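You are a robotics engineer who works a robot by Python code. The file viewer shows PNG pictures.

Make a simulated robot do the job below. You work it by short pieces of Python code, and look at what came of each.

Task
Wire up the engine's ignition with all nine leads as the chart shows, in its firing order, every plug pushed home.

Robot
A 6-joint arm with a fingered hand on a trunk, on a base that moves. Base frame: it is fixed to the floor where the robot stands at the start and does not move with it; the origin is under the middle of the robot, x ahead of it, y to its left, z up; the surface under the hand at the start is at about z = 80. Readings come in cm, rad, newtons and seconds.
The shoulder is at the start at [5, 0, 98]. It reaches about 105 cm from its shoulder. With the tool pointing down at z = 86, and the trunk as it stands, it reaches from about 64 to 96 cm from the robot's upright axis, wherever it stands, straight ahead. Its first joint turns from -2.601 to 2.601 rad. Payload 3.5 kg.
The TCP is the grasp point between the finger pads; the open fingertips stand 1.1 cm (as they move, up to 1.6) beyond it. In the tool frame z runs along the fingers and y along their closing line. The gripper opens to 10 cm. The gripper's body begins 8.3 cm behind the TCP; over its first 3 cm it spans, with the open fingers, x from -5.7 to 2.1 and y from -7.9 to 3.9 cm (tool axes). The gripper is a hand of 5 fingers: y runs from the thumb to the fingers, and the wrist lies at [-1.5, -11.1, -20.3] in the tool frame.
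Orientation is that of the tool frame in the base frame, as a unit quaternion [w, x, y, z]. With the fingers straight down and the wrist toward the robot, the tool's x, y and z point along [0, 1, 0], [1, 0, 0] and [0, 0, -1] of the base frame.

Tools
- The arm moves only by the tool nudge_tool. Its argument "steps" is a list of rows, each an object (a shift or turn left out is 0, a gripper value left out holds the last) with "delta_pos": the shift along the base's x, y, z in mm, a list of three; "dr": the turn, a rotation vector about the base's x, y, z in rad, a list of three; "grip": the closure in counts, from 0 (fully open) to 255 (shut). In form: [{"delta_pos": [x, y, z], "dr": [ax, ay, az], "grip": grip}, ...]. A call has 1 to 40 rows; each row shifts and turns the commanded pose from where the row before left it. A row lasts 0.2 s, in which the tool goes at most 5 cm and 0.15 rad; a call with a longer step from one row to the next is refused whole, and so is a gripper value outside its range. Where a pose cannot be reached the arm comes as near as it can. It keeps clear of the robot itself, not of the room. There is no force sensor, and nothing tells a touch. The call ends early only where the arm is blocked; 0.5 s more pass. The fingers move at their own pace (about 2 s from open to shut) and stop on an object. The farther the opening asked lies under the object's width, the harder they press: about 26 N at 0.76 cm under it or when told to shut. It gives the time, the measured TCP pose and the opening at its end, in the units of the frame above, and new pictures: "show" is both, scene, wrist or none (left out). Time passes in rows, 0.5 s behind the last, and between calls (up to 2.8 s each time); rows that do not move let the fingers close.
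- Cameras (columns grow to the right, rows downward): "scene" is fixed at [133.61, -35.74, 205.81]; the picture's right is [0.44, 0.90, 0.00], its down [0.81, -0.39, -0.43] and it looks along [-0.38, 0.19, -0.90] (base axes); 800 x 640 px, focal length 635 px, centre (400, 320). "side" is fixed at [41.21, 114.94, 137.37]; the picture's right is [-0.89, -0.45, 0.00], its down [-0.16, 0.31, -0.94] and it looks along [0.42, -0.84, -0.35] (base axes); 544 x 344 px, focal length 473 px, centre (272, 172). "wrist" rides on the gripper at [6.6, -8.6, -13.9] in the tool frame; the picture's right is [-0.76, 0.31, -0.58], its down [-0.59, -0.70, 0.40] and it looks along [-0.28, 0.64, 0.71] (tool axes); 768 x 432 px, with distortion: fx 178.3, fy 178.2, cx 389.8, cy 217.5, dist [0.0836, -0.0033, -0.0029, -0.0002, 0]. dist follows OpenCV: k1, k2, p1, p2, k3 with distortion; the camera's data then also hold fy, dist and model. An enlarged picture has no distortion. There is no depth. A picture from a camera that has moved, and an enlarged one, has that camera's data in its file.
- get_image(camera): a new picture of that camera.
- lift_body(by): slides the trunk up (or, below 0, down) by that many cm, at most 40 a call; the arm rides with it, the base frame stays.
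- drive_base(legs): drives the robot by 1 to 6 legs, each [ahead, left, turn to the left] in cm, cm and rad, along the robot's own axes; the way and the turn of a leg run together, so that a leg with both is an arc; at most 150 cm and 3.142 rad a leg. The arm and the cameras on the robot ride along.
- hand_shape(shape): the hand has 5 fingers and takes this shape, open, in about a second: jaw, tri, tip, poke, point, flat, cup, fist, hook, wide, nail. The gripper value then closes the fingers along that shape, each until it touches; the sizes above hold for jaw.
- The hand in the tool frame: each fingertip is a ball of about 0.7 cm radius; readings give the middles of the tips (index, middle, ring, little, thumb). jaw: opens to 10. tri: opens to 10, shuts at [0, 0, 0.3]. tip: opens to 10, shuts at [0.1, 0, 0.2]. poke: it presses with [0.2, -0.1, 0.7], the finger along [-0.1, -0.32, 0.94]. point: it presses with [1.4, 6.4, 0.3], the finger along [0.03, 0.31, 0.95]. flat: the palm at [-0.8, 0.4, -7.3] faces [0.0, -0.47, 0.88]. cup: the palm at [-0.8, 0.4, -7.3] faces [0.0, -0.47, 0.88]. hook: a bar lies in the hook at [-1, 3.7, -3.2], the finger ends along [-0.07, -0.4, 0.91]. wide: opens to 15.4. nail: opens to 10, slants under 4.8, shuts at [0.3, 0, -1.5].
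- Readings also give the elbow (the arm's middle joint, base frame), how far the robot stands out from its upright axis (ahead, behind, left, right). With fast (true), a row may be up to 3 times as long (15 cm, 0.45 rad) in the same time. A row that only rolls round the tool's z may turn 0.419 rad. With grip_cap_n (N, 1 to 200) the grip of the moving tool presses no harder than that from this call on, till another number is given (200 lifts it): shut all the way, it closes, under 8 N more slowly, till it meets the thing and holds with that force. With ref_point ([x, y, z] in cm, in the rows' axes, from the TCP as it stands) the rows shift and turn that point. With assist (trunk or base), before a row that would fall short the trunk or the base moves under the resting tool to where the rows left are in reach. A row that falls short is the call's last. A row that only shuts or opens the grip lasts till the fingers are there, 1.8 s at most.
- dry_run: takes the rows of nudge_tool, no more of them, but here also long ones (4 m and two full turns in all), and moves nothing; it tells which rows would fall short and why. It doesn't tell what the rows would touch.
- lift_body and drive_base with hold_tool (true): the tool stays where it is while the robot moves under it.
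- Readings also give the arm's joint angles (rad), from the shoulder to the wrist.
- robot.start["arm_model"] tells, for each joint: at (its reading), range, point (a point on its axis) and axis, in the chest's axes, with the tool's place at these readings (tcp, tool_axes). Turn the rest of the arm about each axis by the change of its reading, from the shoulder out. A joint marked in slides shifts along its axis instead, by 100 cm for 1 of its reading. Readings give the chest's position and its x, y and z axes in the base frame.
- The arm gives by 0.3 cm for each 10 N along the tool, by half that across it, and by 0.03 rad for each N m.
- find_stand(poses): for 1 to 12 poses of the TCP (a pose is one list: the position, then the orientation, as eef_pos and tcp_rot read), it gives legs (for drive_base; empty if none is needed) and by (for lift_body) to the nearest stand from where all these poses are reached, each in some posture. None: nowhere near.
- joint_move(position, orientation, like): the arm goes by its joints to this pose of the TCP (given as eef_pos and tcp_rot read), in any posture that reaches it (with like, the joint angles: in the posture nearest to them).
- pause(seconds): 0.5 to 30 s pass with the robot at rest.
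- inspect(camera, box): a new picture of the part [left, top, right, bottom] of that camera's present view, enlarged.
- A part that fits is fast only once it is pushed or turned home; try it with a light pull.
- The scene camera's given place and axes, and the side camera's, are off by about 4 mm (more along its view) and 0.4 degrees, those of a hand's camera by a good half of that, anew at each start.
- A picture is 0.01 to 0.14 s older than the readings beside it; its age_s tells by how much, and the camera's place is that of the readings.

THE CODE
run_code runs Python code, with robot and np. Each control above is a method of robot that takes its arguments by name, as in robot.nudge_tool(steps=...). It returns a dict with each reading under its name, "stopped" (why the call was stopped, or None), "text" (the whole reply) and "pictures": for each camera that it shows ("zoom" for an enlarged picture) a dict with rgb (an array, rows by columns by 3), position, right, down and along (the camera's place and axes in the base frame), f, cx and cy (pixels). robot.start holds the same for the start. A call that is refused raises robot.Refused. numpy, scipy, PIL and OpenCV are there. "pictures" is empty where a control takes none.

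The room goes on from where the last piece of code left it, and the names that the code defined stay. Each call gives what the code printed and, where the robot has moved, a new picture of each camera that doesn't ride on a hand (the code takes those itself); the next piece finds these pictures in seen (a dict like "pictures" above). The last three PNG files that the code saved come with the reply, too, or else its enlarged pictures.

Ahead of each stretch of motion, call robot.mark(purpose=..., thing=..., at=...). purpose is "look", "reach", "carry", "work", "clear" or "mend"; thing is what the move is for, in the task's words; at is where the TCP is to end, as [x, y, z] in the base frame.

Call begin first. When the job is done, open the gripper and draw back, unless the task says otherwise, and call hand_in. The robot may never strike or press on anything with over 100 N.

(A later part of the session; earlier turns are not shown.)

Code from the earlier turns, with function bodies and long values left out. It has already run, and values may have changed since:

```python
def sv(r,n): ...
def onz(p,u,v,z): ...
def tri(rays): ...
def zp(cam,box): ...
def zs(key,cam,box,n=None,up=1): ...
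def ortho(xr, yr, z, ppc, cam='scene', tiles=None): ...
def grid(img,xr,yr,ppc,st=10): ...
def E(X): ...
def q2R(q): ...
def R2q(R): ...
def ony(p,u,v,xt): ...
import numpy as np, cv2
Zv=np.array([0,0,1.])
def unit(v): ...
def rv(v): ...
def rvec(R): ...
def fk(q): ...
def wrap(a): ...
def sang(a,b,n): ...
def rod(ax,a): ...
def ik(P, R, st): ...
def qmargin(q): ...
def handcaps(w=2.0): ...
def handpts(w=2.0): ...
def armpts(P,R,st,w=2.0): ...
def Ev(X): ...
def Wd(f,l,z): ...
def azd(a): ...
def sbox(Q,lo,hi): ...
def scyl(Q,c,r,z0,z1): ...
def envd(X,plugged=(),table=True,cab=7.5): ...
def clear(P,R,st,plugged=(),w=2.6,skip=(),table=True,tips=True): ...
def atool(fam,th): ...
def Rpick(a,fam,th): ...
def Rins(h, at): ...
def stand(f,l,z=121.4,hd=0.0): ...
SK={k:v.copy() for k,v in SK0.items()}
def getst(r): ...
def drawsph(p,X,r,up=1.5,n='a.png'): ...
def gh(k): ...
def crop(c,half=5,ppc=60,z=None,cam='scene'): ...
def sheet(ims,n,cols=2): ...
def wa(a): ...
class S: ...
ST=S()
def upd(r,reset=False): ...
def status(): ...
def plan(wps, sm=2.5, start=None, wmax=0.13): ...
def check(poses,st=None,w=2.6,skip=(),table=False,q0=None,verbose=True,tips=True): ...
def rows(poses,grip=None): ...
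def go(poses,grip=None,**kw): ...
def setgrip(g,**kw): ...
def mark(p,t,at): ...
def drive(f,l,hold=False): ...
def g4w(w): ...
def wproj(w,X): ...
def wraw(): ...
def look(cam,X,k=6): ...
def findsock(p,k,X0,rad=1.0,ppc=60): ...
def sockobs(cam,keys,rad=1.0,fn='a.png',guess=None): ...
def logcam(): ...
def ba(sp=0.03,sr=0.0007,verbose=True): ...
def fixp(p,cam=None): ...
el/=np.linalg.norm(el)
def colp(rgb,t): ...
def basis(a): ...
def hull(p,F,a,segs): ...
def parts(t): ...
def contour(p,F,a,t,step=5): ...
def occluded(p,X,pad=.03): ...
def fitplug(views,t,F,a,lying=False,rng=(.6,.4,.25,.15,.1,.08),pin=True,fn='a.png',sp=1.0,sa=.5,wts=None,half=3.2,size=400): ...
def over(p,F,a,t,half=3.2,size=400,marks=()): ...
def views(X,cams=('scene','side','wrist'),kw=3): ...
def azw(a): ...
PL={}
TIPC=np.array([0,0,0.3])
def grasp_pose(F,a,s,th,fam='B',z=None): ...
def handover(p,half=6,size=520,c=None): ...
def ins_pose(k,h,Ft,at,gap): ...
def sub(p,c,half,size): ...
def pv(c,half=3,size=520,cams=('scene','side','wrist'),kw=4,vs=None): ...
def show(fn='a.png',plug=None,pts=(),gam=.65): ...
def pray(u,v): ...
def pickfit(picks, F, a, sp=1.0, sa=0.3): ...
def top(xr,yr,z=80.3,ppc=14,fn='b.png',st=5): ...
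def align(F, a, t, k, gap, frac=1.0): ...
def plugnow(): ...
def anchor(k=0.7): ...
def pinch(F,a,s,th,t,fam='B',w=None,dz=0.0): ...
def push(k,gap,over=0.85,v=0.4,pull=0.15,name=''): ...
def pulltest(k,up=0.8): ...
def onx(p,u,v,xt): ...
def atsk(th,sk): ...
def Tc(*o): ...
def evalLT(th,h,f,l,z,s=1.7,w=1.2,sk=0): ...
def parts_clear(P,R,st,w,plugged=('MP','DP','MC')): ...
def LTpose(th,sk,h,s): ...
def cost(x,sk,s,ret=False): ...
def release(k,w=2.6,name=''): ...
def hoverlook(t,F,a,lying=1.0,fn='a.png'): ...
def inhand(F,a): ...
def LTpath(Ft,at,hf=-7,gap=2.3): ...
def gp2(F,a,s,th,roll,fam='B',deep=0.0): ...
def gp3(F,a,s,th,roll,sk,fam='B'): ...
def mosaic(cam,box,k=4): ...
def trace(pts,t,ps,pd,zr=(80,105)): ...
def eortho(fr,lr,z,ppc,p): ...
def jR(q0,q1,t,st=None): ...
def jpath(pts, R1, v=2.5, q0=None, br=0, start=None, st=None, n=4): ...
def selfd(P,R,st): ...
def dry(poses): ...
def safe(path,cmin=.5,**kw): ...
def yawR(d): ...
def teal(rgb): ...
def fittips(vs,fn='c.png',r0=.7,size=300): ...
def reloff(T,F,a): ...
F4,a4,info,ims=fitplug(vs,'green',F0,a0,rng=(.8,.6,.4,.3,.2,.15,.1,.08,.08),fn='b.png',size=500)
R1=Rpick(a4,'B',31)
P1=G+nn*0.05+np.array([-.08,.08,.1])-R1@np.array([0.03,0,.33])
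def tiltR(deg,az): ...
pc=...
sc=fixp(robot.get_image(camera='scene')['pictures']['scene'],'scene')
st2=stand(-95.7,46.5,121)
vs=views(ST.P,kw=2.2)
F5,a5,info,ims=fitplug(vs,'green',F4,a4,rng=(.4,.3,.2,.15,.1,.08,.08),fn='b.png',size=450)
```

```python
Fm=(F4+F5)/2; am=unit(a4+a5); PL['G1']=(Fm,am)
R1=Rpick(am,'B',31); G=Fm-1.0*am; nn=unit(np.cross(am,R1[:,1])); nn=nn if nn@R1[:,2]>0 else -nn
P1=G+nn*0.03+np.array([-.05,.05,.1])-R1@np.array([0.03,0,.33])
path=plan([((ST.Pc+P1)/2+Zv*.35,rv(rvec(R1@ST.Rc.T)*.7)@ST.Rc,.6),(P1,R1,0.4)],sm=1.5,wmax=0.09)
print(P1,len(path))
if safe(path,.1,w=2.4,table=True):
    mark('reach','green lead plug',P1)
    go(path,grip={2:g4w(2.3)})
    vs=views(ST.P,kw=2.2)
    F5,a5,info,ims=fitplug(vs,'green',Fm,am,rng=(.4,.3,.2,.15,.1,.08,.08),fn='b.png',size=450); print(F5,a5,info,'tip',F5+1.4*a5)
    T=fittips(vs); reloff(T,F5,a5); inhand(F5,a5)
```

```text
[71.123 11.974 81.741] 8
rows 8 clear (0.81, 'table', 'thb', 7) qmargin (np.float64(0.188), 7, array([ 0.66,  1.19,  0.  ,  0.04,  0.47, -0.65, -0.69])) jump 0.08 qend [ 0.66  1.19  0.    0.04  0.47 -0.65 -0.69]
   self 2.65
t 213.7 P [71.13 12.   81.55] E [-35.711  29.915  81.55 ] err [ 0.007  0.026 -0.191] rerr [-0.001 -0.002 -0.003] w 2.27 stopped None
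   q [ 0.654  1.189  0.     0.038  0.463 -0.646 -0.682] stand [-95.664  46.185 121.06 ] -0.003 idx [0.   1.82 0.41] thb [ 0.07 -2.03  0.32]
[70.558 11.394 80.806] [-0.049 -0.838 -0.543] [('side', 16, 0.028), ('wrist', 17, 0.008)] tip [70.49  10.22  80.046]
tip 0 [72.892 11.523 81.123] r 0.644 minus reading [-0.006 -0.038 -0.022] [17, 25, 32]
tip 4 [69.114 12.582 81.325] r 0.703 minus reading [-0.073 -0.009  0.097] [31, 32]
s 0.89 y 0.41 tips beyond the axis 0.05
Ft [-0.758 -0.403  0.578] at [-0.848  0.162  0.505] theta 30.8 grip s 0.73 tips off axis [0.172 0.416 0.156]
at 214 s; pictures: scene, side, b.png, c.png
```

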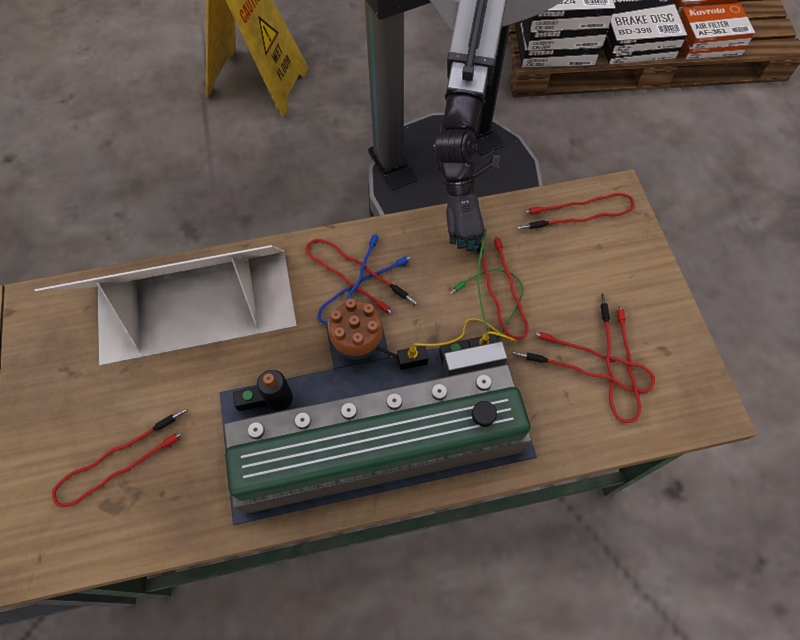

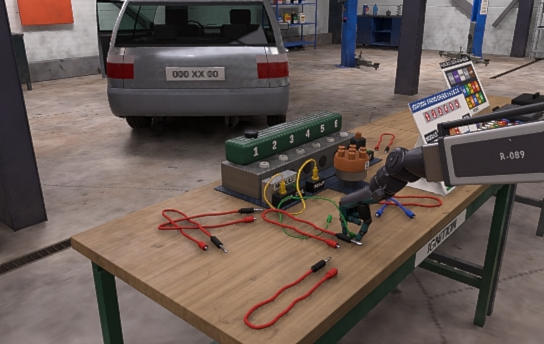

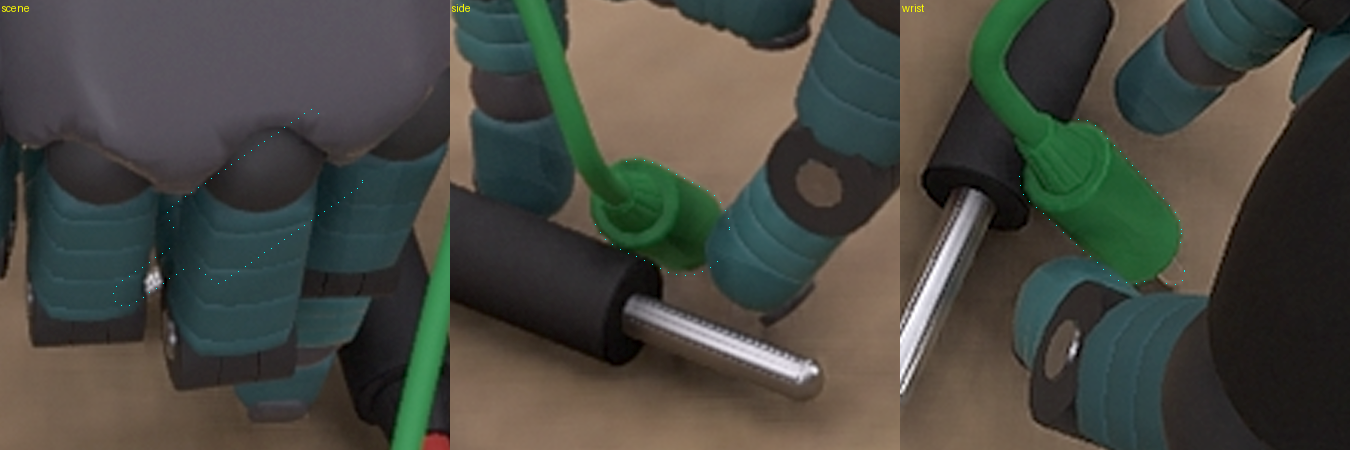

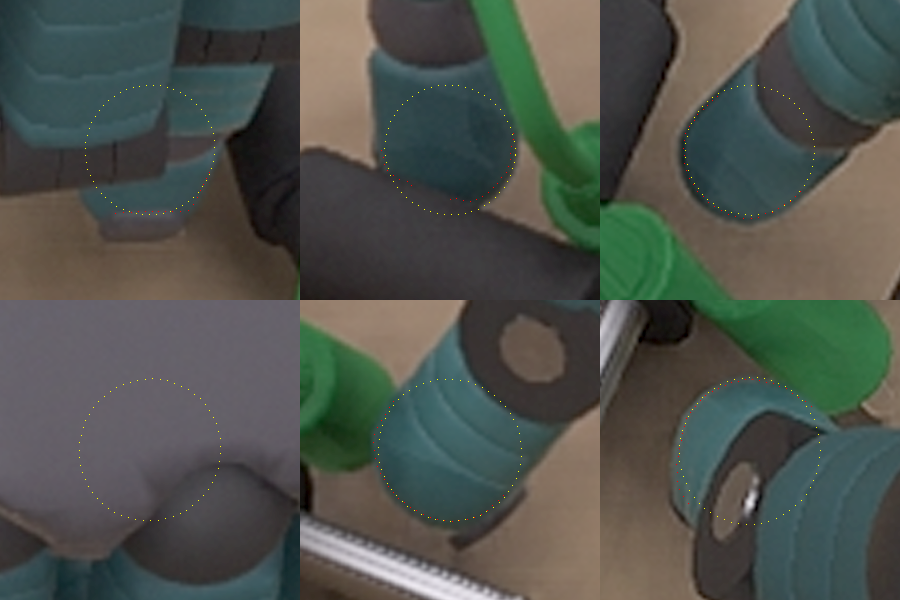

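```python
P1=ST.Pc-ST.Rc[:,1]*.25-a5*.1
rs=rows([(P1,ST.Rc)])+[{'grip':255},{},{},{}]
r=robot.nudge_tool(steps=rs); ST.Pc=P1; upd(r); status()
pv(ST.P,3,size=520,kw=2.5,cams=('side','wrist')); show('a.png',(F5,a5,'green'))
```

```text
t 215.5 P [70.82 12.14 81.63] E [-36.045  29.978  81.63 ] err [-0.066  0.02  -0.165] rerr [-0.001 -0.002 -0.003] w 0.94 stopped None
   q [ 0.656  1.189  0.     0.035  0.464 -0.648 -0.684] stand [-95.664  46.185 121.06 ] -0.003 idx [0.06 1.3  0.31] thb [ 0.03 -0.83  0.22]
at 215 s; pictures: scene, side, a.png
```

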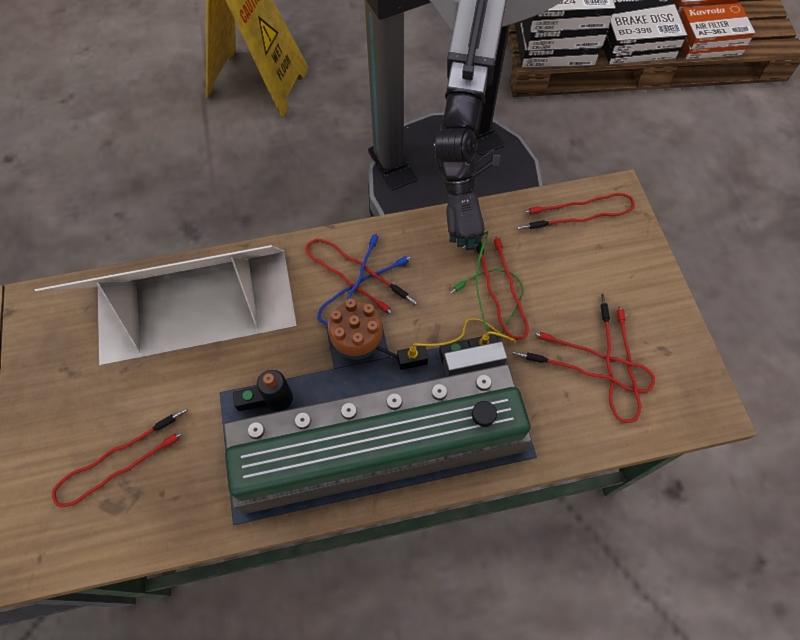

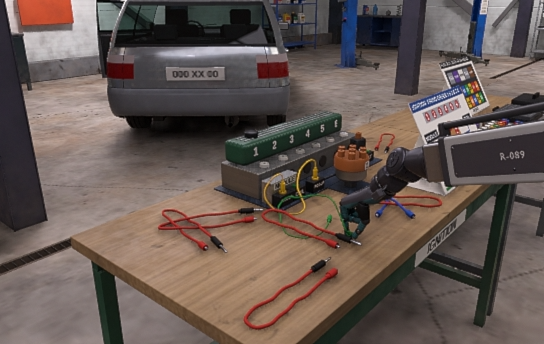

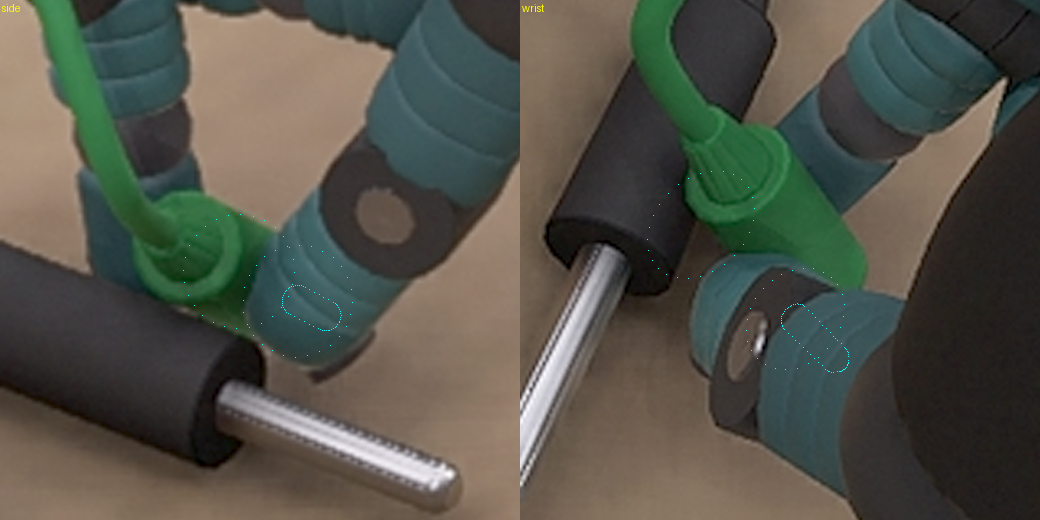

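```python
F6,a6=pickfit([(-2.45,187,246),(-3.35,165,237),(-2.45,737,176),(-3.35,703,125),(None,842,275)],F5+ST.Rc[:,1]*.35,a5,sp=.25,sa=.2); inhand(F6,a6)
ST.t='green'; ST.Ft=ST.R.T@(F6+Zv*.05-ST.P); ST.at=ST.R.T@a6
Rup=Rins(80,ST.at); Pup=Wd(-33,26,89)
R1=rv(rvec(Rup@ST.Rc.T)*.45)@ST.Rc
path=plan([(ST.Pc+Zv*1.5,None,0.8),(Pup,R1,1.5)],sm=2,wmax=.11)
if safe(path,.1,w=1.0,table=True):
    mark('carry','green lead plug to coil LT',SK['LT']+Zv*3)
    go(path)
    Fp,ap=plugnow(); pv(ST.P,3,size=520,kw=2.5); show('a.png',(Fp,ap,'green'))
```

```text
resid [0.03, 0.04, 0.04, 0.09, 0.02]
Ft [-1.076  0.737  0.566] at [-0.873  0.153  0.462] theta 27.9 grip s 1.2 tips off axis [ 0.077 -0.319  0.251]
rows 9 clear (1.07, 'table', 'thb', 0) qmargin (np.float64(0.161), 1, array([ 0.66,  1.21,  0.  ,  0.03,  0.46, -0.66, -0.68])) jump 0.07 qend [ 0.83  1.31  0.    0.09  0.79 -1.03 -0.6 ]
   self 3.45
t 217.7 P [72.9   7.37 88.79] E [-32.907  25.828  88.79 ] err [ 0.05  -0.189 -0.21 ] rerr [ 0.001 -0.003 -0.002] w 0.89 stopped None
   q [ 0.833  1.306  0.     0.094  0.792 -1.026 -0.6  ] stand [-95.657  46.156 121.06 ] -0.003 idx [0.06 1.3  0.31] thb [ 0.03 -0.83  0.22]
at 218 s; pictures: scene, side, a.png
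```

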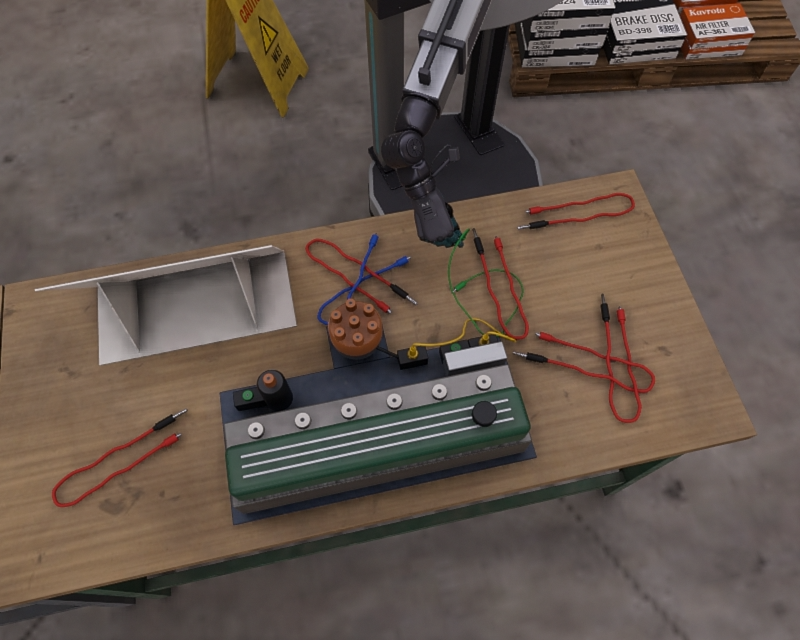

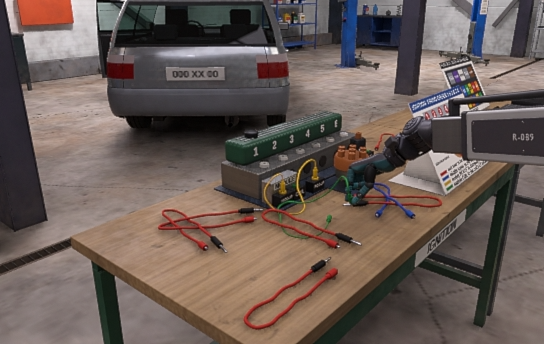

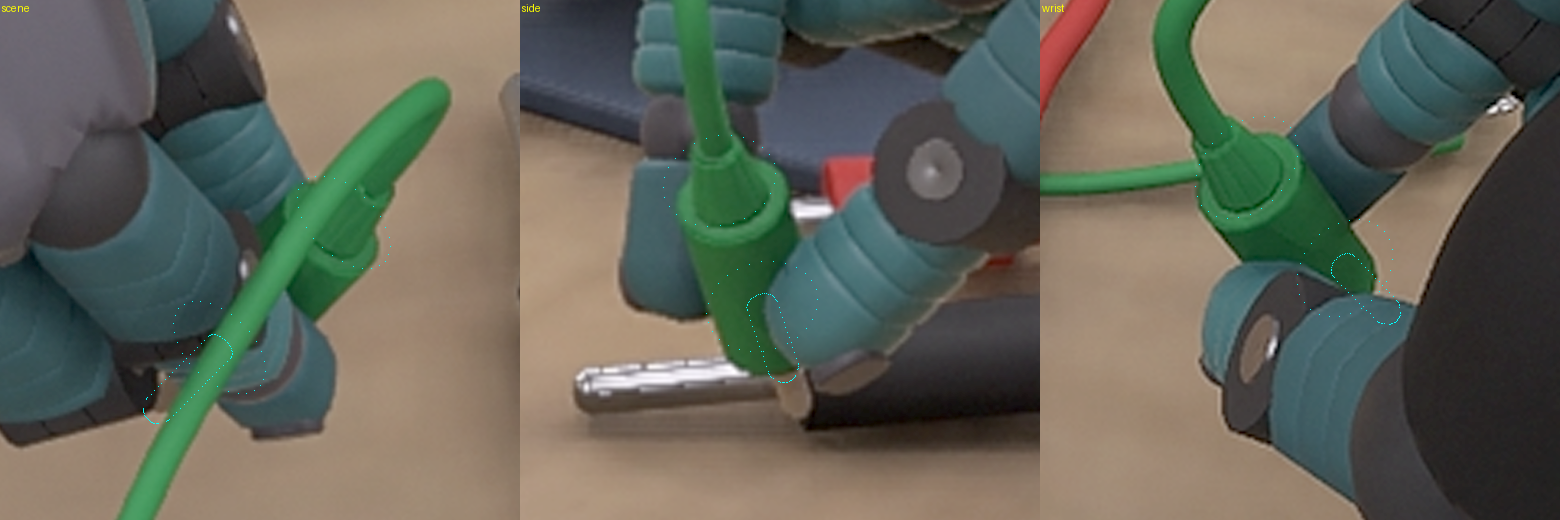

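```python
F6,a6=pickfit([(1.25,795,405),(-2.45,733,205),(-3.35,716,160),(-2.45,1248,185),(-3.35,1215,133),(-3.35,368,188),(-2.45,331,227),(None,1352,282)],Fp,ap,sp=.5,sa=.2); inhand(F6,a6)
show('a.png',(F6,a6,'green')); anchor()
ST.Ft=ST.Rc.T@(F6-ST.Pc); ST.at=ST.Rc.T@a6; print(ST.Ft,ST.at)
for z in (104,112,121):
  for l in (40,46.2,51):
    st=stand(-77,l,z)
    for h in (-6,-3,0,3):
        out=[]
        for gap in (0,1.7):
            P,R=ins_pose('LT',h,ST.Ft,ST.at,gap); q=ik(P,R,st)[0]; pc=parts_clear(P,R,st,1.0,ST.plugged); out.append((pc['coil'][0],pc['chart'][0],pc['boxes'][0]))
        print(z,l,h,out,q.round(2),round(qmargin(q),2))
```

```text
resid [0.08, 0.05, 0.08, 0.07, 0.13, 0.07, 0.07, 0.12]
Ft [-1.027  0.522  0.69 ] at [-0.865  0.134  0.484] theta 29.2 grip s 1.17 tips off axis [ 0.059 -0.13   0.141]
anchor: cam-tcp [-0.041 -0.101 -0.081] Pc [72.871  7.391 88.825]
[-1.116  0.564  0.827] [-0.865  0.135  0.484]
104 40 -6 [(-0.76, 1.58, 1.93), (-0.76, 0.77, 3.31)] [ 1.07  1.48  0.    0.22 -0.02 -0.4   1.38] 0.58
104 40 -3 [(-0.66, 1.0, 1.93), (-0.66, 0.14, 3.27)] [ 1.09  1.48  0.    0.22  0.14 -0.4   1.21] 0.57
104 40 0 [(-0.55, 0.6, 1.83), (-0.55, -0.26, 3.21)] [ 1.1   1.48  0.    0.22  0.28 -0.42  1.04] 0.55
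104 40 3 [(-0.43, 0.01, 1.73), (-0.43, -0.61, 3.14)] [ 1.12  1.48  0.    0.22  0.41 -0.44  0.89] 0.53
104 46.2 -6 [(-0.76, 1.62, 1.93), (-0.76, 0.82, 3.31)] [ 1.13  1.49  0.    0.26  0.11 -0.41  1.24] 0.34
104 46.2 -3 [(-0.66, 1.07, 1.93), (-0.66, 0.21, 3.27)] [ 1.14  1.49  0.    0.27  0.25 -0.42  1.08] 0.33
104 46.2 0 [(-0.55, 0.7, 1.83), (-0.55, -0.16, 3.21)] [ 1.16  1.49  0.    0.27  0.39 -0.44  0.92] 0.31
104 46.2 3 [(-0.43, 0.21, 1.73), (-0.43, -0.47, 3.14)] [ 1.17  1.49  0.    0.27  0.5  -0.47  0.79] 0.29
104 51 -6 [(-0.76, 1.7, 1.93), (-0.76, 0.91, 3.31)] [ 1.17  1.49  0.    0.3   0.19 -0.42  1.15] 0.15
104 51 -3 [(-0.66, 1.14, 1.93), (-0.66, 0.28, 3.27)] [ 1.18  1.49  0.    0.3   0.33 -0.43  0.99] 0.14
104 51 0 [(-0.55, 0.79, 1.83), (-0.55, -0.08, 3.21)] [ 1.19  1.49  0.    0.31  0.45 -0.46  0.85] 0.12
104 51 3 [(-0.43, 0.35, 1.73), (-0.43, -0.39, 3.14)] [ 1.21  1.49  0.    0.31  0.55 -0.49  0.73] 0.1
112 40 -6 [(-0.76, 1.61, 1.93), (-0.76, 0.77, 3.31)] [ 1.07  1.37  0.    0.23 -0.03 -0.28  1.39] 0.52
112 40 -3 [(-0.66, 1.05, 1.93), (-0.66, 0.19, 3.27)] [ 1.09  1.37  0.    0.23  0.19 -0.29  1.16] 0.51
112 40 0 [(-0.55, 0.69, 1.83), (-0.55, -0.19, 3.21)] [ 1.1   1.37  0.    0.23  0.38 -0.31  0.94] 0.49
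112 40 3 [(-0.43, -0.17, 1.73), (-0.43, -0.78, 3.14)] [ 1.12  1.37  0.    0.24  0.54 -0.34  0.76] 0.48
112 46.2 -6 [(-0.76, 1.62, 1.93), (-0.76, 0.8, 3.31)] [ 1.13  1.38  0.    0.27  0.14 -0.3   1.2 ] 0.29
112 46.2 -3 [(-0.66, 1.14, 1.93), (-0.66, 0.27, 3.27)] [ 1.14  1.38  0.    0.28  0.33 -0.32  0.99] 0.27
112 46.2 0 [(-0.55, 0.82, 1.83), (-0.55, -0.06, 3.21)] [ 1.16  1.38  0.    0.28  0.49 -0.34  0.81] 0.26
112 46.2 3 [(-0.43, 0.04, 1.73), (-0.43, -0.57, 3.14)] [ 1.17  1.38  0.    0.28  0.63 -0.38  0.65] 0.24
112 51 -6 [(-0.76, 1.71, 1.93), (-0.76, 0.89, 3.31)] [ 1.17  1.39  0.    0.31  0.25 -0.32  1.08] 0.1
112 51 -3 [(-0.66, 1.23, 1.93), (-0.66, 0.35, 3.27)] [ 1.18  1.39  0.    0.31  0.42 -0.34  0.89] 0.09
112 51 0 [(-0.55, 0.92, 1.83), (-0.55, 0.04, 3.21)] [ 1.19  1.39  0.    0.32  0.56 -0.37  0.73] 0.07
112 51 3 [(-0.43, 0.19, 1.73), (-0.43, -0.42, 3.14)] [ 1.21  1.39  0.    0.32  0.67 -0.41  0.59] 0.05
121 40 -6 [(-0.76, 1.69, 1.93), (-0.76, 0.82, 3.31)] [ 1.07  1.25  0.    0.25 -0.04 -0.16  1.41] 0.4
121 40 -3 [(-0.66, 1.16, 1.93), (-0.66, 0.28, 3.27)] [ 1.09  1.25  0.    0.25  0.31 -0.17  1.03] 0.39
121 40 0 [(-0.55, 0.59, 1.83), (-0.55, 0.04, 3.21)] [ 1.1   1.25  0.    0.26  0.59 -0.2   0.72] 0.38
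121 40 3 [(-0.43, -0.35, 1.73), (-0.43, -0.96, 3.14)] [ 1.12  1.25  0.    0.26  0.78 -0.25  0.5 ] 0.36
121 46.2 -6 [(-0.76, 1.67, 1.93), (-0.76, 0.82, 3.31)] [ 1.13  1.27  0.    0.3   0.23 -0.19  1.11] 0.18
121 46.2 -3 [(-0.66, 1.33, 1.93), (-0.66, 0.43, 3.27)] [ 1.14  1.27  0.    0.3   0.5  -0.21  0.81] 0.17
121 46.2 0 [(-0.55, 0.8, 1.83), (-0.55, 0.2, 3.21)] [ 1.16  1.27  0.    0.3   0.7  -0.25  0.59] 0.15
121 46.2 3 [(-0.43, -0.14, 1.73), (-0.43, -0.74, 3.14)] [ 1.17  1.27  0.    0.31  0.84 -0.29  0.42] 0.13
121 51 -6 [(-0.76, 1.81, 1.93), (-0.76, 0.96, 3.31)] [ 1.17  1.28  0.    0.33  0.37 -0.21  0.96] -0.0
121 51 -3 [(-0.66, 1.47, 1.93), (-0.66, 0.55, 3.27)] [ 1.18  1.28  0.    0.34  0.59 -0.24  0.71] -0.02
121 51 0 [(-0.55, 0.96, 1.83), (-0.55, 0.31, 3.21)] [ 1.19  1.28  0.    0.34  0.76 -0.28  0.52] -0.04
121 51 3 [(-0.43, 0.01, 1.73), (-0.43, -0.59, 3.14)] [ 1.21  1.29  0.    0.34  0.87 -0.33  0.38] -0.06
at 218 s; pictures: a.png
```

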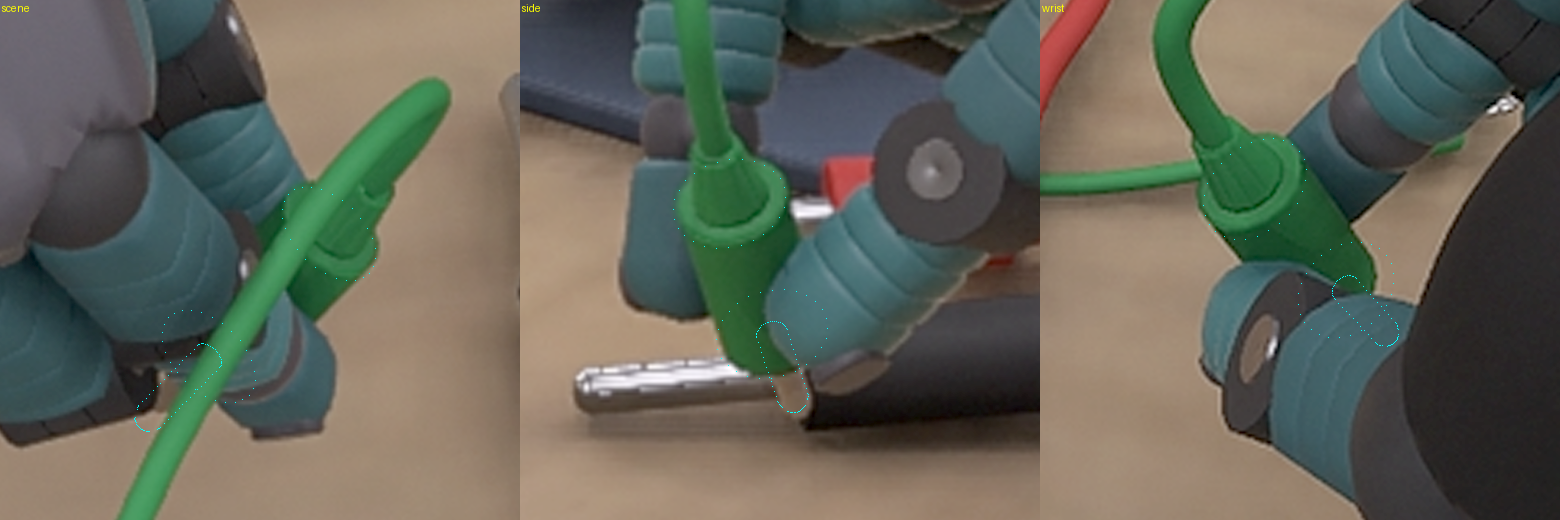

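```python
top((62,104),(-8,26),z=80.2,ppc=24,fn='b.png',st=5)
zs('y','side',[240,150,376,236],'c.png',up=2)
```

```text
at 218 s; pictures: b.png, c.png
```

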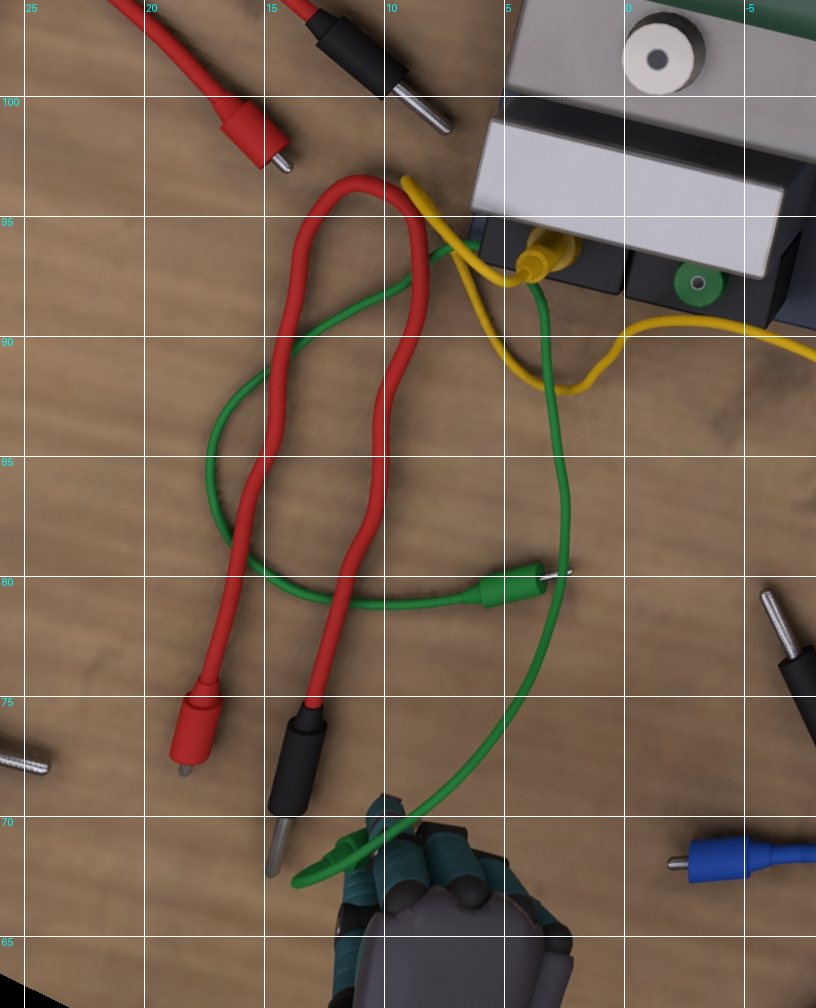

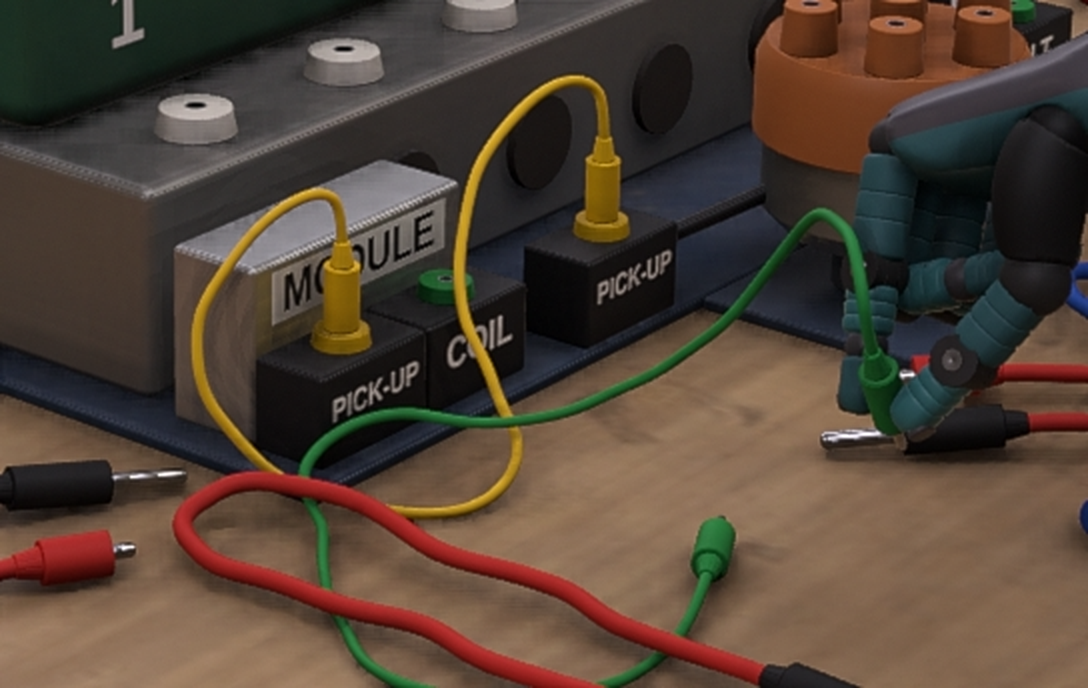

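```python
def Rh(h,p=0):
    R=Rins(h,ST.at); return rv(np.cross(Zv,azd(h))*np.radians(p))@R
W1=Wd(-28,3,100); R1=Rh(-3,12)
wps=jpath([Wd(-31,17,95),W1],R1,v=2.6)
pathA=plan(wps,sm=2.5,wmax=.12); safe(pathA,w=.6); print([ (ik(P,R,ST.st)[0][4:].round(2)).tolist() for P,R in pathA[::2]])
st2=stand(-77,47.5,121); dP=np.array([st2[0]-ST.st[0],st2[1]-ST.st[1],0]); W1b=W1+dP
q2=ik(W1b,R1,st2)[0]; print('after drive',Ev(W1b),q2.round(2))
for t_ in (0,.25,.5,.75,1): print(clear(W1+dP*t_,R1,(ST.st[0]+dP[0]*t_,ST.st[1]+dP[1]*t_,0,121),ST.plugged,w=.6))
def ltpath(st,q0,start):
    Ph,Rh_=ins_pose('LT',-4,ST.Ft,ST.at,3.2); Ph=Ph-el*.7
    wp=[(Wd(-4,-12,102),Rh(-18,6),2.6),(Wd(-5.5,-25.5,99),Rh(-22,3),2.2),(Wd(-8.5,-25.8,92.5),Rh(-17,0),1.5),(Ph,Rh_,.9)]
    return plan(wp,sm=2.0,start=start,wmax=.09)
pathB=ltpath(st2,q2,(W1b,R1))
for P,R in pathB:
    pc=parts_clear(P,R,st2,.3,ST.plugged); q=ik(P,R,st2)[0]; k=sorted(pc,key=lambda k:pc[k][0])[:3]; print(Ev(P)[0].round(1),q.round(2),round(qmargin(q),2),[(x,pc[x]) for x in k])
```

```text
rows 18 clear (9.0, 'sT1', 'idx', 17) qmargin (np.float64(0.454), 2, array([ 0.83,  1.35,  0.  ,  0.09,  0.67, -0.98, -0.35])) jump 0.16 qend [ 0.82  1.44  0.    0.11 -0.44 -0.57  1.74]
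   self 3.52
[[0.78, -1.02, -0.57], [0.67, -0.98, -0.35], [0.5, -0.96, -0.04], [0.34, -0.94, 0.26], [0.19, -0.89, 0.55], [0.05, -0.82, 0.82], [-0.11, -0.74, 1.13], [-0.26, -0.64, 1.43], [-0.42, -0.58, 1.7]]
after drive [[ -9.343   4.344 100.   ]] [ 0.83  1.44  0.    0.11 -0.44 -0.57  1.74]
(9.0, 'sT1', 'idx')
(6.95, 'sT1', 'idx')
(6.56, 'sT5', 'idx')
(6.24, 'sT5', 'lit')
(6.15, 'sT3', 'lit')
[ -9.1   3.7 100.1] [ 0.83  1.44  0.    0.11 -0.45 -0.57  1.75] 0.55 [('sT3', (6.17, 'lit')), ('sT5', (6.4, 'lit')), ('sTC', (6.68, 'lit'))]
[ -8.5   1.8 100.3] [ 0.84  1.45  0.    0.12 -0.47 -0.57  1.79] 0.62 [('sT3', (6.33, 'lit')), ('sTC', (6.46, 'lit')), ('sT6', (6.62, 'lit'))]
[ -7.7  -0.6 100.6] [ 0.86  1.45  0.    0.14 -0.5  -0.57  1.84] 0.72 [('sT6', (6.53, 'lit')), ('sTC', (6.62, 'lit')), ('sT2', (6.8, 'lit'))]
[ -6.9  -3.  100.9] [ 0.87  1.46  0.    0.16 -0.53 -0.58  1.88] 0.79 [('sT2', (6.71, 'lit')), ('sT6', (6.85, 'lit')), ('sTC', (7.24, 'lit'))]
[ -6.1  -5.5 101.2] [ 0.88  1.46  0.    0.18 -0.56 -0.58  1.93] 0.74 [('sT2', (7.01, 'lit')), ('sT6', (7.68, 'lit')), ('sT4', (8.34, 'lit'))]
[ -5.3  -7.9 101.5] [ 0.9   1.46  0.    0.2  -0.59 -0.59  1.98] 0.63 [('sT2', (7.82, 'lit')), ('cover', (8.92, 'thb')), ('sT6', (8.99, 'lit'))]
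[ -4.6 -10.3 101.8] [ 0.91  1.47  0.    0.23 -0.62 -0.6   2.03] 0.53 [('cover', (8.45, 'thb')), ('sT2', (9.09, 'lit')), ('sCT', (9.84, 'mid'))]
[ -4.2 -12.7 101.8] [ 0.92  1.47  0.    0.24 -0.64 -0.59  2.06] 0.44 [('cover', (8.14, 'thb')), ('sCT', (8.76, 'rng')), ('coil', (10.06, 'rng'))]
[ -4.3 -14.8 101.4] [ 0.94  1.46  0.    0.26 -0.64 -0.58  2.06] 0.38 [('sCT', (7.67, 'rng')), ('cover', (7.98, 'thb')), ('coil', (9.07, 'lit'))]
[ -4.5 -16.9 100.9] [ 0.96  1.46  0.    0.27 -0.64 -0.56  2.06] 0.32 [('sCT', (6.76, 'lit')), ('cover', (7.88, 'thb')), ('coil', (8.19, 'lit'))]
[ -4.8 -19.1 100.4] [ 0.99  1.45  0.    0.28 -0.64 -0.54  2.07] 0.25 [('sCT', (5.96, 'lit')), ('coil', (7.56, 'lit')), ('cover', (7.81, 'thb'))]
[ -5.  -21.2 100. ] [ 1.01  1.44  0.    0.29 -0.64 -0.53  2.07] 0.19 [('sCT', (5.59, 'lit')), ('coil', (7.07, 'lit')), ('cover', (7.76, 'thb'))]
[ -5.3 -23.3  99.5] [ 1.02  1.44  0.    0.31 -0.64 -0.51  2.07] 0.12 [('sCT', (5.76, 'lit')), ('coil', (6.83, 'lit')), ('chart', (7.72, 'boom'))]
[ -5.6 -25.   98.8] [ 1.04  1.43  0.    0.32 -0.63 -0.49  2.07] 0.07 [('sCT', (5.91, 'lit')), ('coil', (6.69, 'lit')), ('chart', (6.7, 'boom'))]
[ -6.1 -25.6  97.7] [ 1.05  1.41  0.    0.32 -0.62 -0.46  2.06] 0.06 [('chart', (5.19, 'boom')), ('sCT', (5.3, 'lit')), ('coil', (6.17, 'lit'))]
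[ -6.7 -25.6  96.3] [ 1.07  1.39  0.    0.32 -0.61 -0.41  2.04] 0.08 [('chart', (3.59, 'boom')), ('sCT', (4.5, 'rng')), ('coil', (5.24, 'lit'))]
[ -7.4 -25.7  95. ] [ 1.08  1.37  0.    0.31 -0.59 -0.37  2.02] 0.09 [('chart', (2.31, 'boom')), ('sCT', (3.93, 'rng')), ('coil', (4.16, 'rng'))]
[ -8.  -25.7  93.6] [ 1.09  1.35  0.    0.31 -0.56 -0.33  1.99] 0.09 [('chart', (1.81, 'boom')), ('coil', (3.29, 'rng')), ('sCT', (3.45, 'thb'))]
[ -8.4 -25.6  92.5] [ 1.1   1.33  0.    0.31 -0.49 -0.29  1.91] 0.1 [('chart', (1.51, 'boom')), ('coil', (2.76, 'rng')), ('sCT', (2.77, 'thb'))]
[ -8.7 -25.3  91.6] [ 1.12  1.32  0.    0.31 -0.33 -0.25  1.72] 0.11 [('chart', (1.02, 'boom')), ('coil', (2.19, 'thb')), ('sCT', (2.35, 'thb'))]
[ -8.8 -24.8  90.9] [ 1.13  1.31  0.    0.31 -0.1  -0.23  1.47] 0.12 [('chart', (0.32, 'boom')), ('coil', (1.42, 'thb')), ('sCT', (2.1, 'thb'))]
[ -9.  -24.4  90.1] [ 1.14  1.3   0.    0.31  0.17 -0.22  1.18] 0.12 [('chart', (-0.08, 'boom')), ('coil', (0.73, 'thb')), ('sCT', (2.08, 'thb'))]
[ -9.1 -24.   89.5] [ 1.15  1.3   0.    0.31  0.37 -0.23  0.96] 0.12 [('chart', (-0.2, 'boom')), ('coil', (0.32, 'thb')), ('sCT', (2.07, 'thb'))]
[ -9.1 -23.9  89.3] [ 1.15  1.29  0.    0.31  0.43 -0.23  0.89] 0.12 [('chart', (-0.22, 'boom')), ('coil', (0.21, 'thb')), ('sCT', (2.04, 'thb'))]
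at 218 s; pictures: scene, side
```

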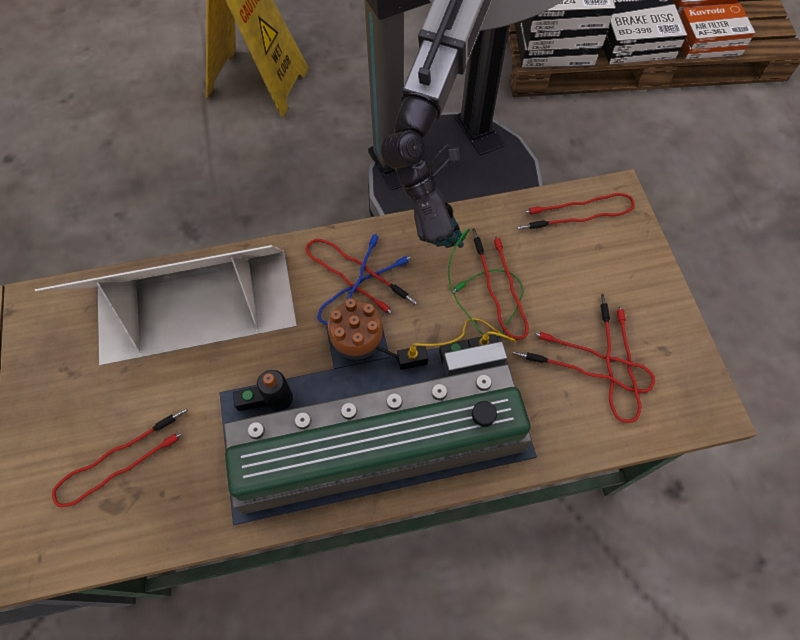

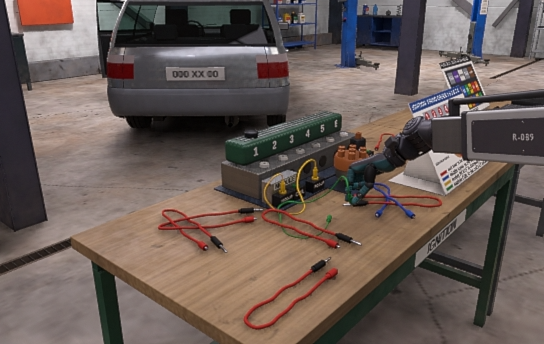

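```python
W1=Wd(-28,4,98.5); R1=Rh(-3,10)
pathA=plan(jpath([Wd(-31,17,94),W1],R1,v=2.6),sm=2.5,wmax=.12)
if safe(pathA,w=.6):
    mark('carry','green lead plug to coil LT',SK['LT']+Zv*3)
    go(pathA)
    Fp,ap=plugnow(); pv(ST.P,3.5,size=520,kw=2.5); show('a.png',(Fp,ap,'green'))
```

```text
rows 18 clear (8.18, 'sT1', 'idx', 17) qmargin (np.float64(0.438), 10, array([ 0.8 ,  1.45,  0.  ,  0.09,  0.03, -0.78,  0.86])) jump 0.17 qend [ 0.81  1.4   0.    0.1  -0.49 -0.51  1.82]
   self 3.52
t 221.7 P [ 72.39 -14.78  98.71] E [-28.218   4.174  98.71 ] err [-0.172  0.22   0.21 ] rerr [ 0.002 -0.     0.004] w 0.82 stopped None
   q [ 0.813  1.405  0.     0.096 -0.48  -0.517  1.808] stand [-95.645  46.148 121.06 ] -0.003 idx [0.06 1.3  0.31] thb [ 0.31 -0.7   0.17]
at 222 s; pictures: scene, side, a.png
```

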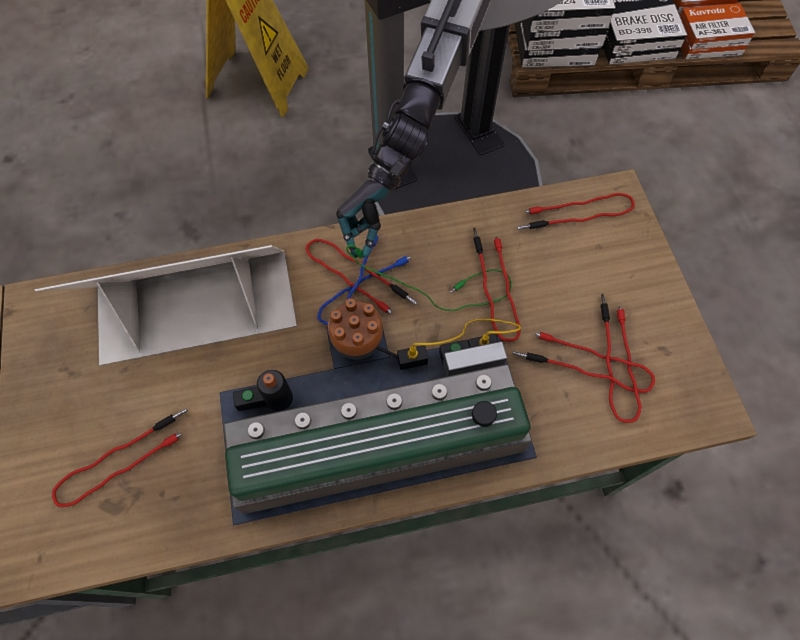

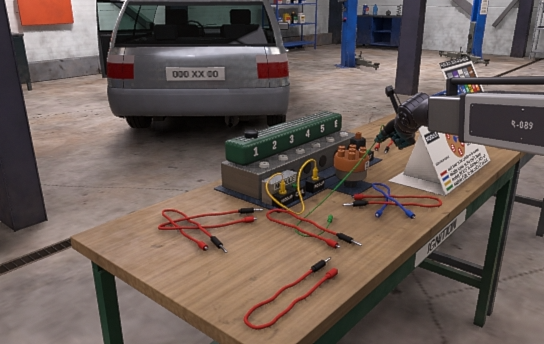

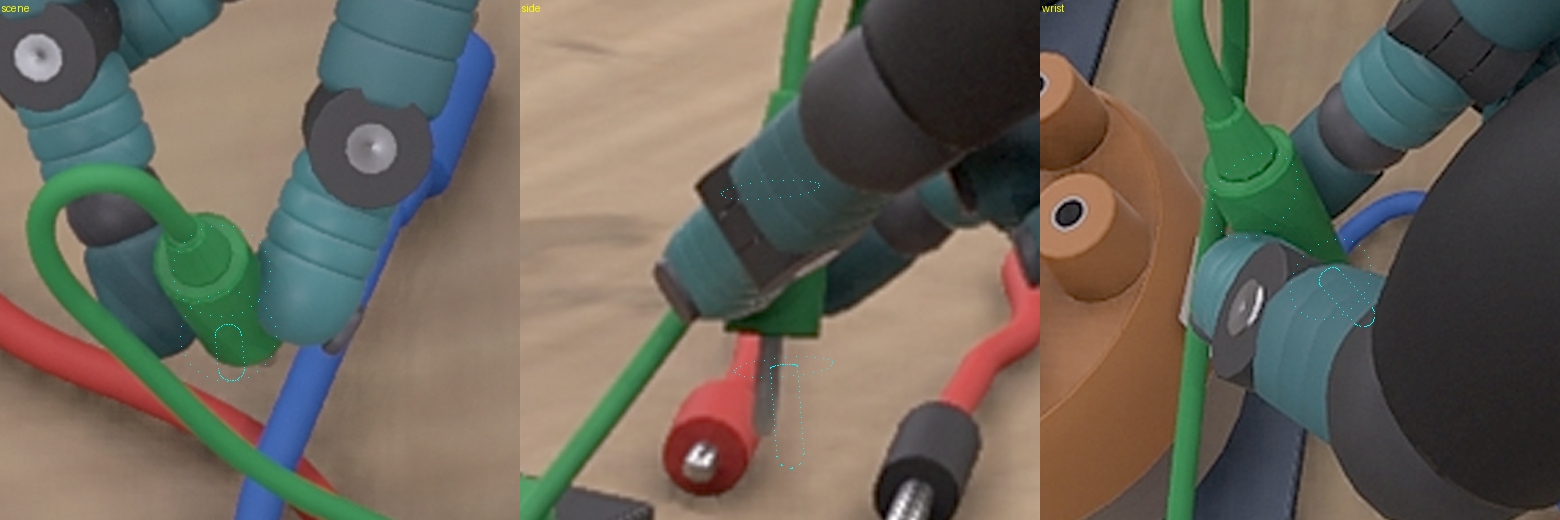

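```python
F6,a6=pickfit([(1.25,766,424),(0,772,329),(-3.35,793,94),(-2.45,201,258),(-3.35,186,228),(0,240,333),(-2.45,1248,160),(-3.35,1222,112)],Fp,ap,sp=.5,sa=.3); inhand(F6,a6)
show('a.png',(F6,a6,'green')); anchor()
ST.Ft=ST.Rc.T@(F6-ST.Pc); ST.at=ST.Rc.T@a6; print(ST.Ft,ST.at)
st=stand(-77,46.5,121)
for h in (-6,-3,0,3,6):
        out=[]
        for gap in (0,1.7):
            P,R=ins_pose('LT',h,ST.Ft,ST.at,gap); q=ik(P,R,st)[0]; pc=parts_clear(P,R,st,0.0,ST.plugged); out.append((pc['coil'][0],pc['chart'][0],pc['boxes'][0]))
        print(h,out,q.round(2),round(qmargin(q),2))
r=robot.get_image(camera='wrist'); print(r.get('time_s'),r.get('fingertips'),r.get('width'))
```

```text
resid [0.05, 0.08, 0.11, 0.03, 0.01, 0.07, 0.01, 0.04]
Ft [-0.578  0.536  0.917] at [-0.839 -0.025  0.543] theta 32.9 grip s 1.0 tips off axis [-0.078 -0.261 -0.133]
anchor: cam-tcp [ 0.07  -0.149 -0.108] Pc [ 72.466 -14.898  98.609]
[-0.681  0.456  0.854] [-0.84  -0.027  0.542]
-6 [(-0.38, 2.05, 1.15), (-0.38, 1.1, 2.85)] [ 1.14  1.26  0.    0.3   0.52 -0.13  0.63] 0.17
-3 [(-0.26, 1.75, 1.15), (-0.26, 0.95, 2.85)] [ 1.15  1.26  0.    0.3   0.82 -0.17  0.31] 0.16
0 [(-0.13, 0.75, 1.15), (-0.13, 0.2, 2.85)] [ 1.16  1.26  0.    0.3   0.99 -0.22  0.11] 0.14
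3 [(0.0, -0.21, 1.15), (0.0, -0.82, 2.85)] [ 1.18  1.26  0.    0.31  1.09 -0.28 -0.01] 0.12
6 [(0.14, -1.06, 1.15), (0.14, -1.77, 2.85)] [ 1.19  1.26  0.    0.31  1.15 -0.34 -0.09] 0.09
None None None
at 222 s; pictures: a.png
```

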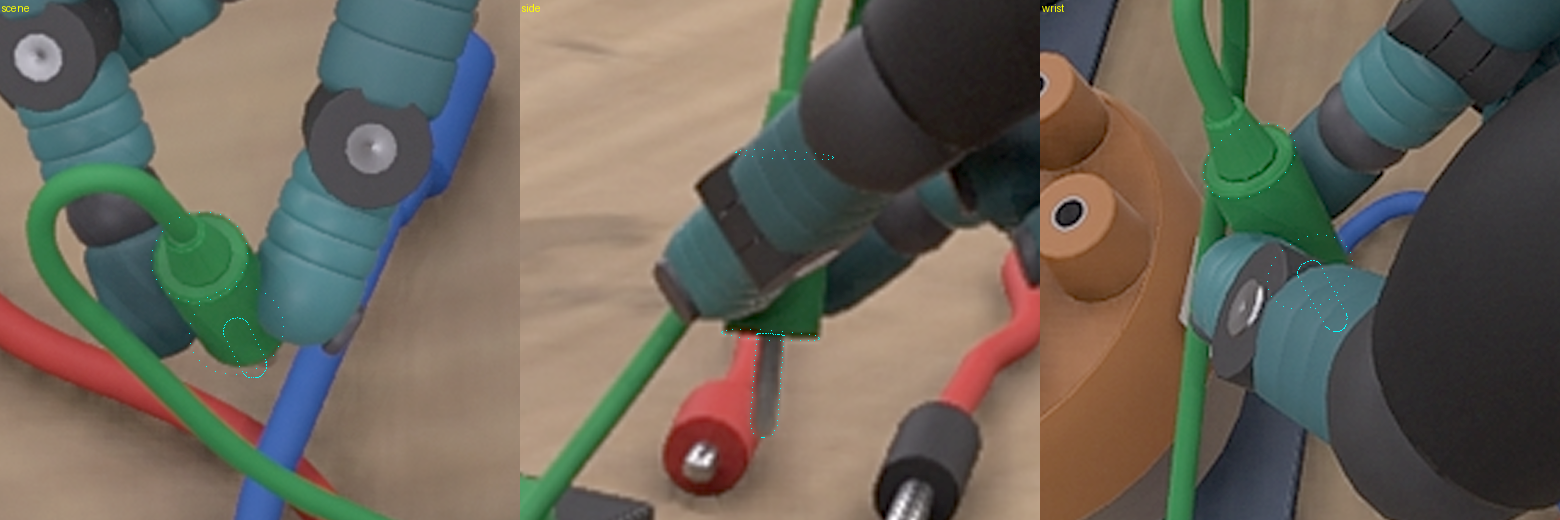

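```python
mark('carry','green lead plug to coil LT',SK['LT']+Zv*3)
drive(-77,46.3); anchor(.5); print(ST.r['text'][:0])
Fp,ap=plugnow(); pv(ST.P,3.5,size=520,kw=2.5); show('a.png',(Fp,ap,'green'))
wp=[(Wd(-4.5,-12,100),Rh(-18,6),2.8),(Wd(-5.8,-25.3,97.5),Rh(-22,3),2.4),(Wd(-8.3,-25.6,91.5),Rh(-15,0),1.5)]
pathB=plan(wp,sm=2.0,wmax=.1); safe(pathB,w=.3)
for P,R in pathB[-8:]:
    pc=parts_clear(P,R,ST.st,.3,ST.plugged); q=ik(P,R,ST.st)[0]; k=sorted(pc,key=lambda k:pc[k][0])[:3]; print(Ev(P)[0].round(1),q.round(2),round(qmargin(q),2),[(x,pc[x]) for x in k])
```

```text
t 223.9 P [ 91.13 -18.76  98.71] E [-9.067  4.69  98.71 ] err [0. 0. 0.] rerr [0. 0. 0.] w 0.82 stopped None
   q [ 0.813  1.405  0.     0.096 -0.48  -0.517  1.808] stand [-76.6    46.506 121.15 ] -0.002 idx [0.08 1.44 0.31] thb [ 0.31 -0.7   0.17]
anchor: cam-tcp [-0.086 -0.151 -0.075] Pc [ 91.109 -18.798  98.691]

rows 19 clear (1.59, 'chart', 'boom', 18) qmargin (np.float64(0.126), 13, array([ 1.05,  1.39,  0.  ,  0.31, -0.73, -0.39,  1.97])) jump 0.06 qend [ 1.11  1.31  0.    0.3  -0.55 -0.2   1.76]
   self 6.07
[ -5.5 -22.1  98.1] [ 1.01  1.41  0.    0.29 -0.74 -0.44  1.98] 0.22 [('sCT', (4.89, 'rng')), ('coil', (6.2, 'lit')), ('chart', (6.95, 'boom'))]
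[ -5.7 -24.1  97.6] [ 1.03  1.4   0.    0.3  -0.74 -0.43  1.98] 0.15 [('sCT', (4.86, 'rng')), ('chart', (5.95, 'boom')), ('coil', (6.31, 'rng'))]
[ -6.1 -25.2  96.7] [ 1.05  1.39  0.    0.31 -0.73 -0.39  1.97] 0.13 [('chart', (4.63, 'boom')), ('sCT', (4.7, 'rng')), ('coil', (5.65, 'rng'))]
[ -6.7 -25.4  95.4] [ 1.06  1.37  0.    0.31 -0.7  -0.35  1.94] 0.13 [('chart', (3.13, 'boom')), ('sCT', (4.12, 'rng')), ('coil', (4.58, 'rng'))]
[ -7.2 -25.5  94.1] [ 1.08  1.35  0.    0.3  -0.67 -0.3   1.9 ] 0.14 [('chart', (2.13, 'boom')), ('sCT', (3.3, 'thb')), ('coil', (3.62, 'rng'))]
[ -7.8 -25.5  92.8] [ 1.09  1.33  0.    0.3  -0.62 -0.25  1.84] 0.14 [('chart', (1.86, 'boom')), ('sCT', (2.45, 'thb')), ('coil', (2.96, 'rng'))]
[ -8.2 -25.6  91.8] [ 1.1   1.31  0.    0.3  -0.57 -0.21  1.79] 0.14 [('chart', (1.69, 'boom')), ('sCT', (2.13, 'thb')), ('coil', (2.29, 'thb'))]
[ -8.3 -25.6  91.5] [ 1.11  1.31  0.    0.3  -0.55 -0.2   1.76] 0.14 [('chart', (1.59, 'boom')), ('coil', (2.08, 'thb')), ('sCT', (2.1, 'thb'))]
at 224 s; pictures: scene, side, a.png
```

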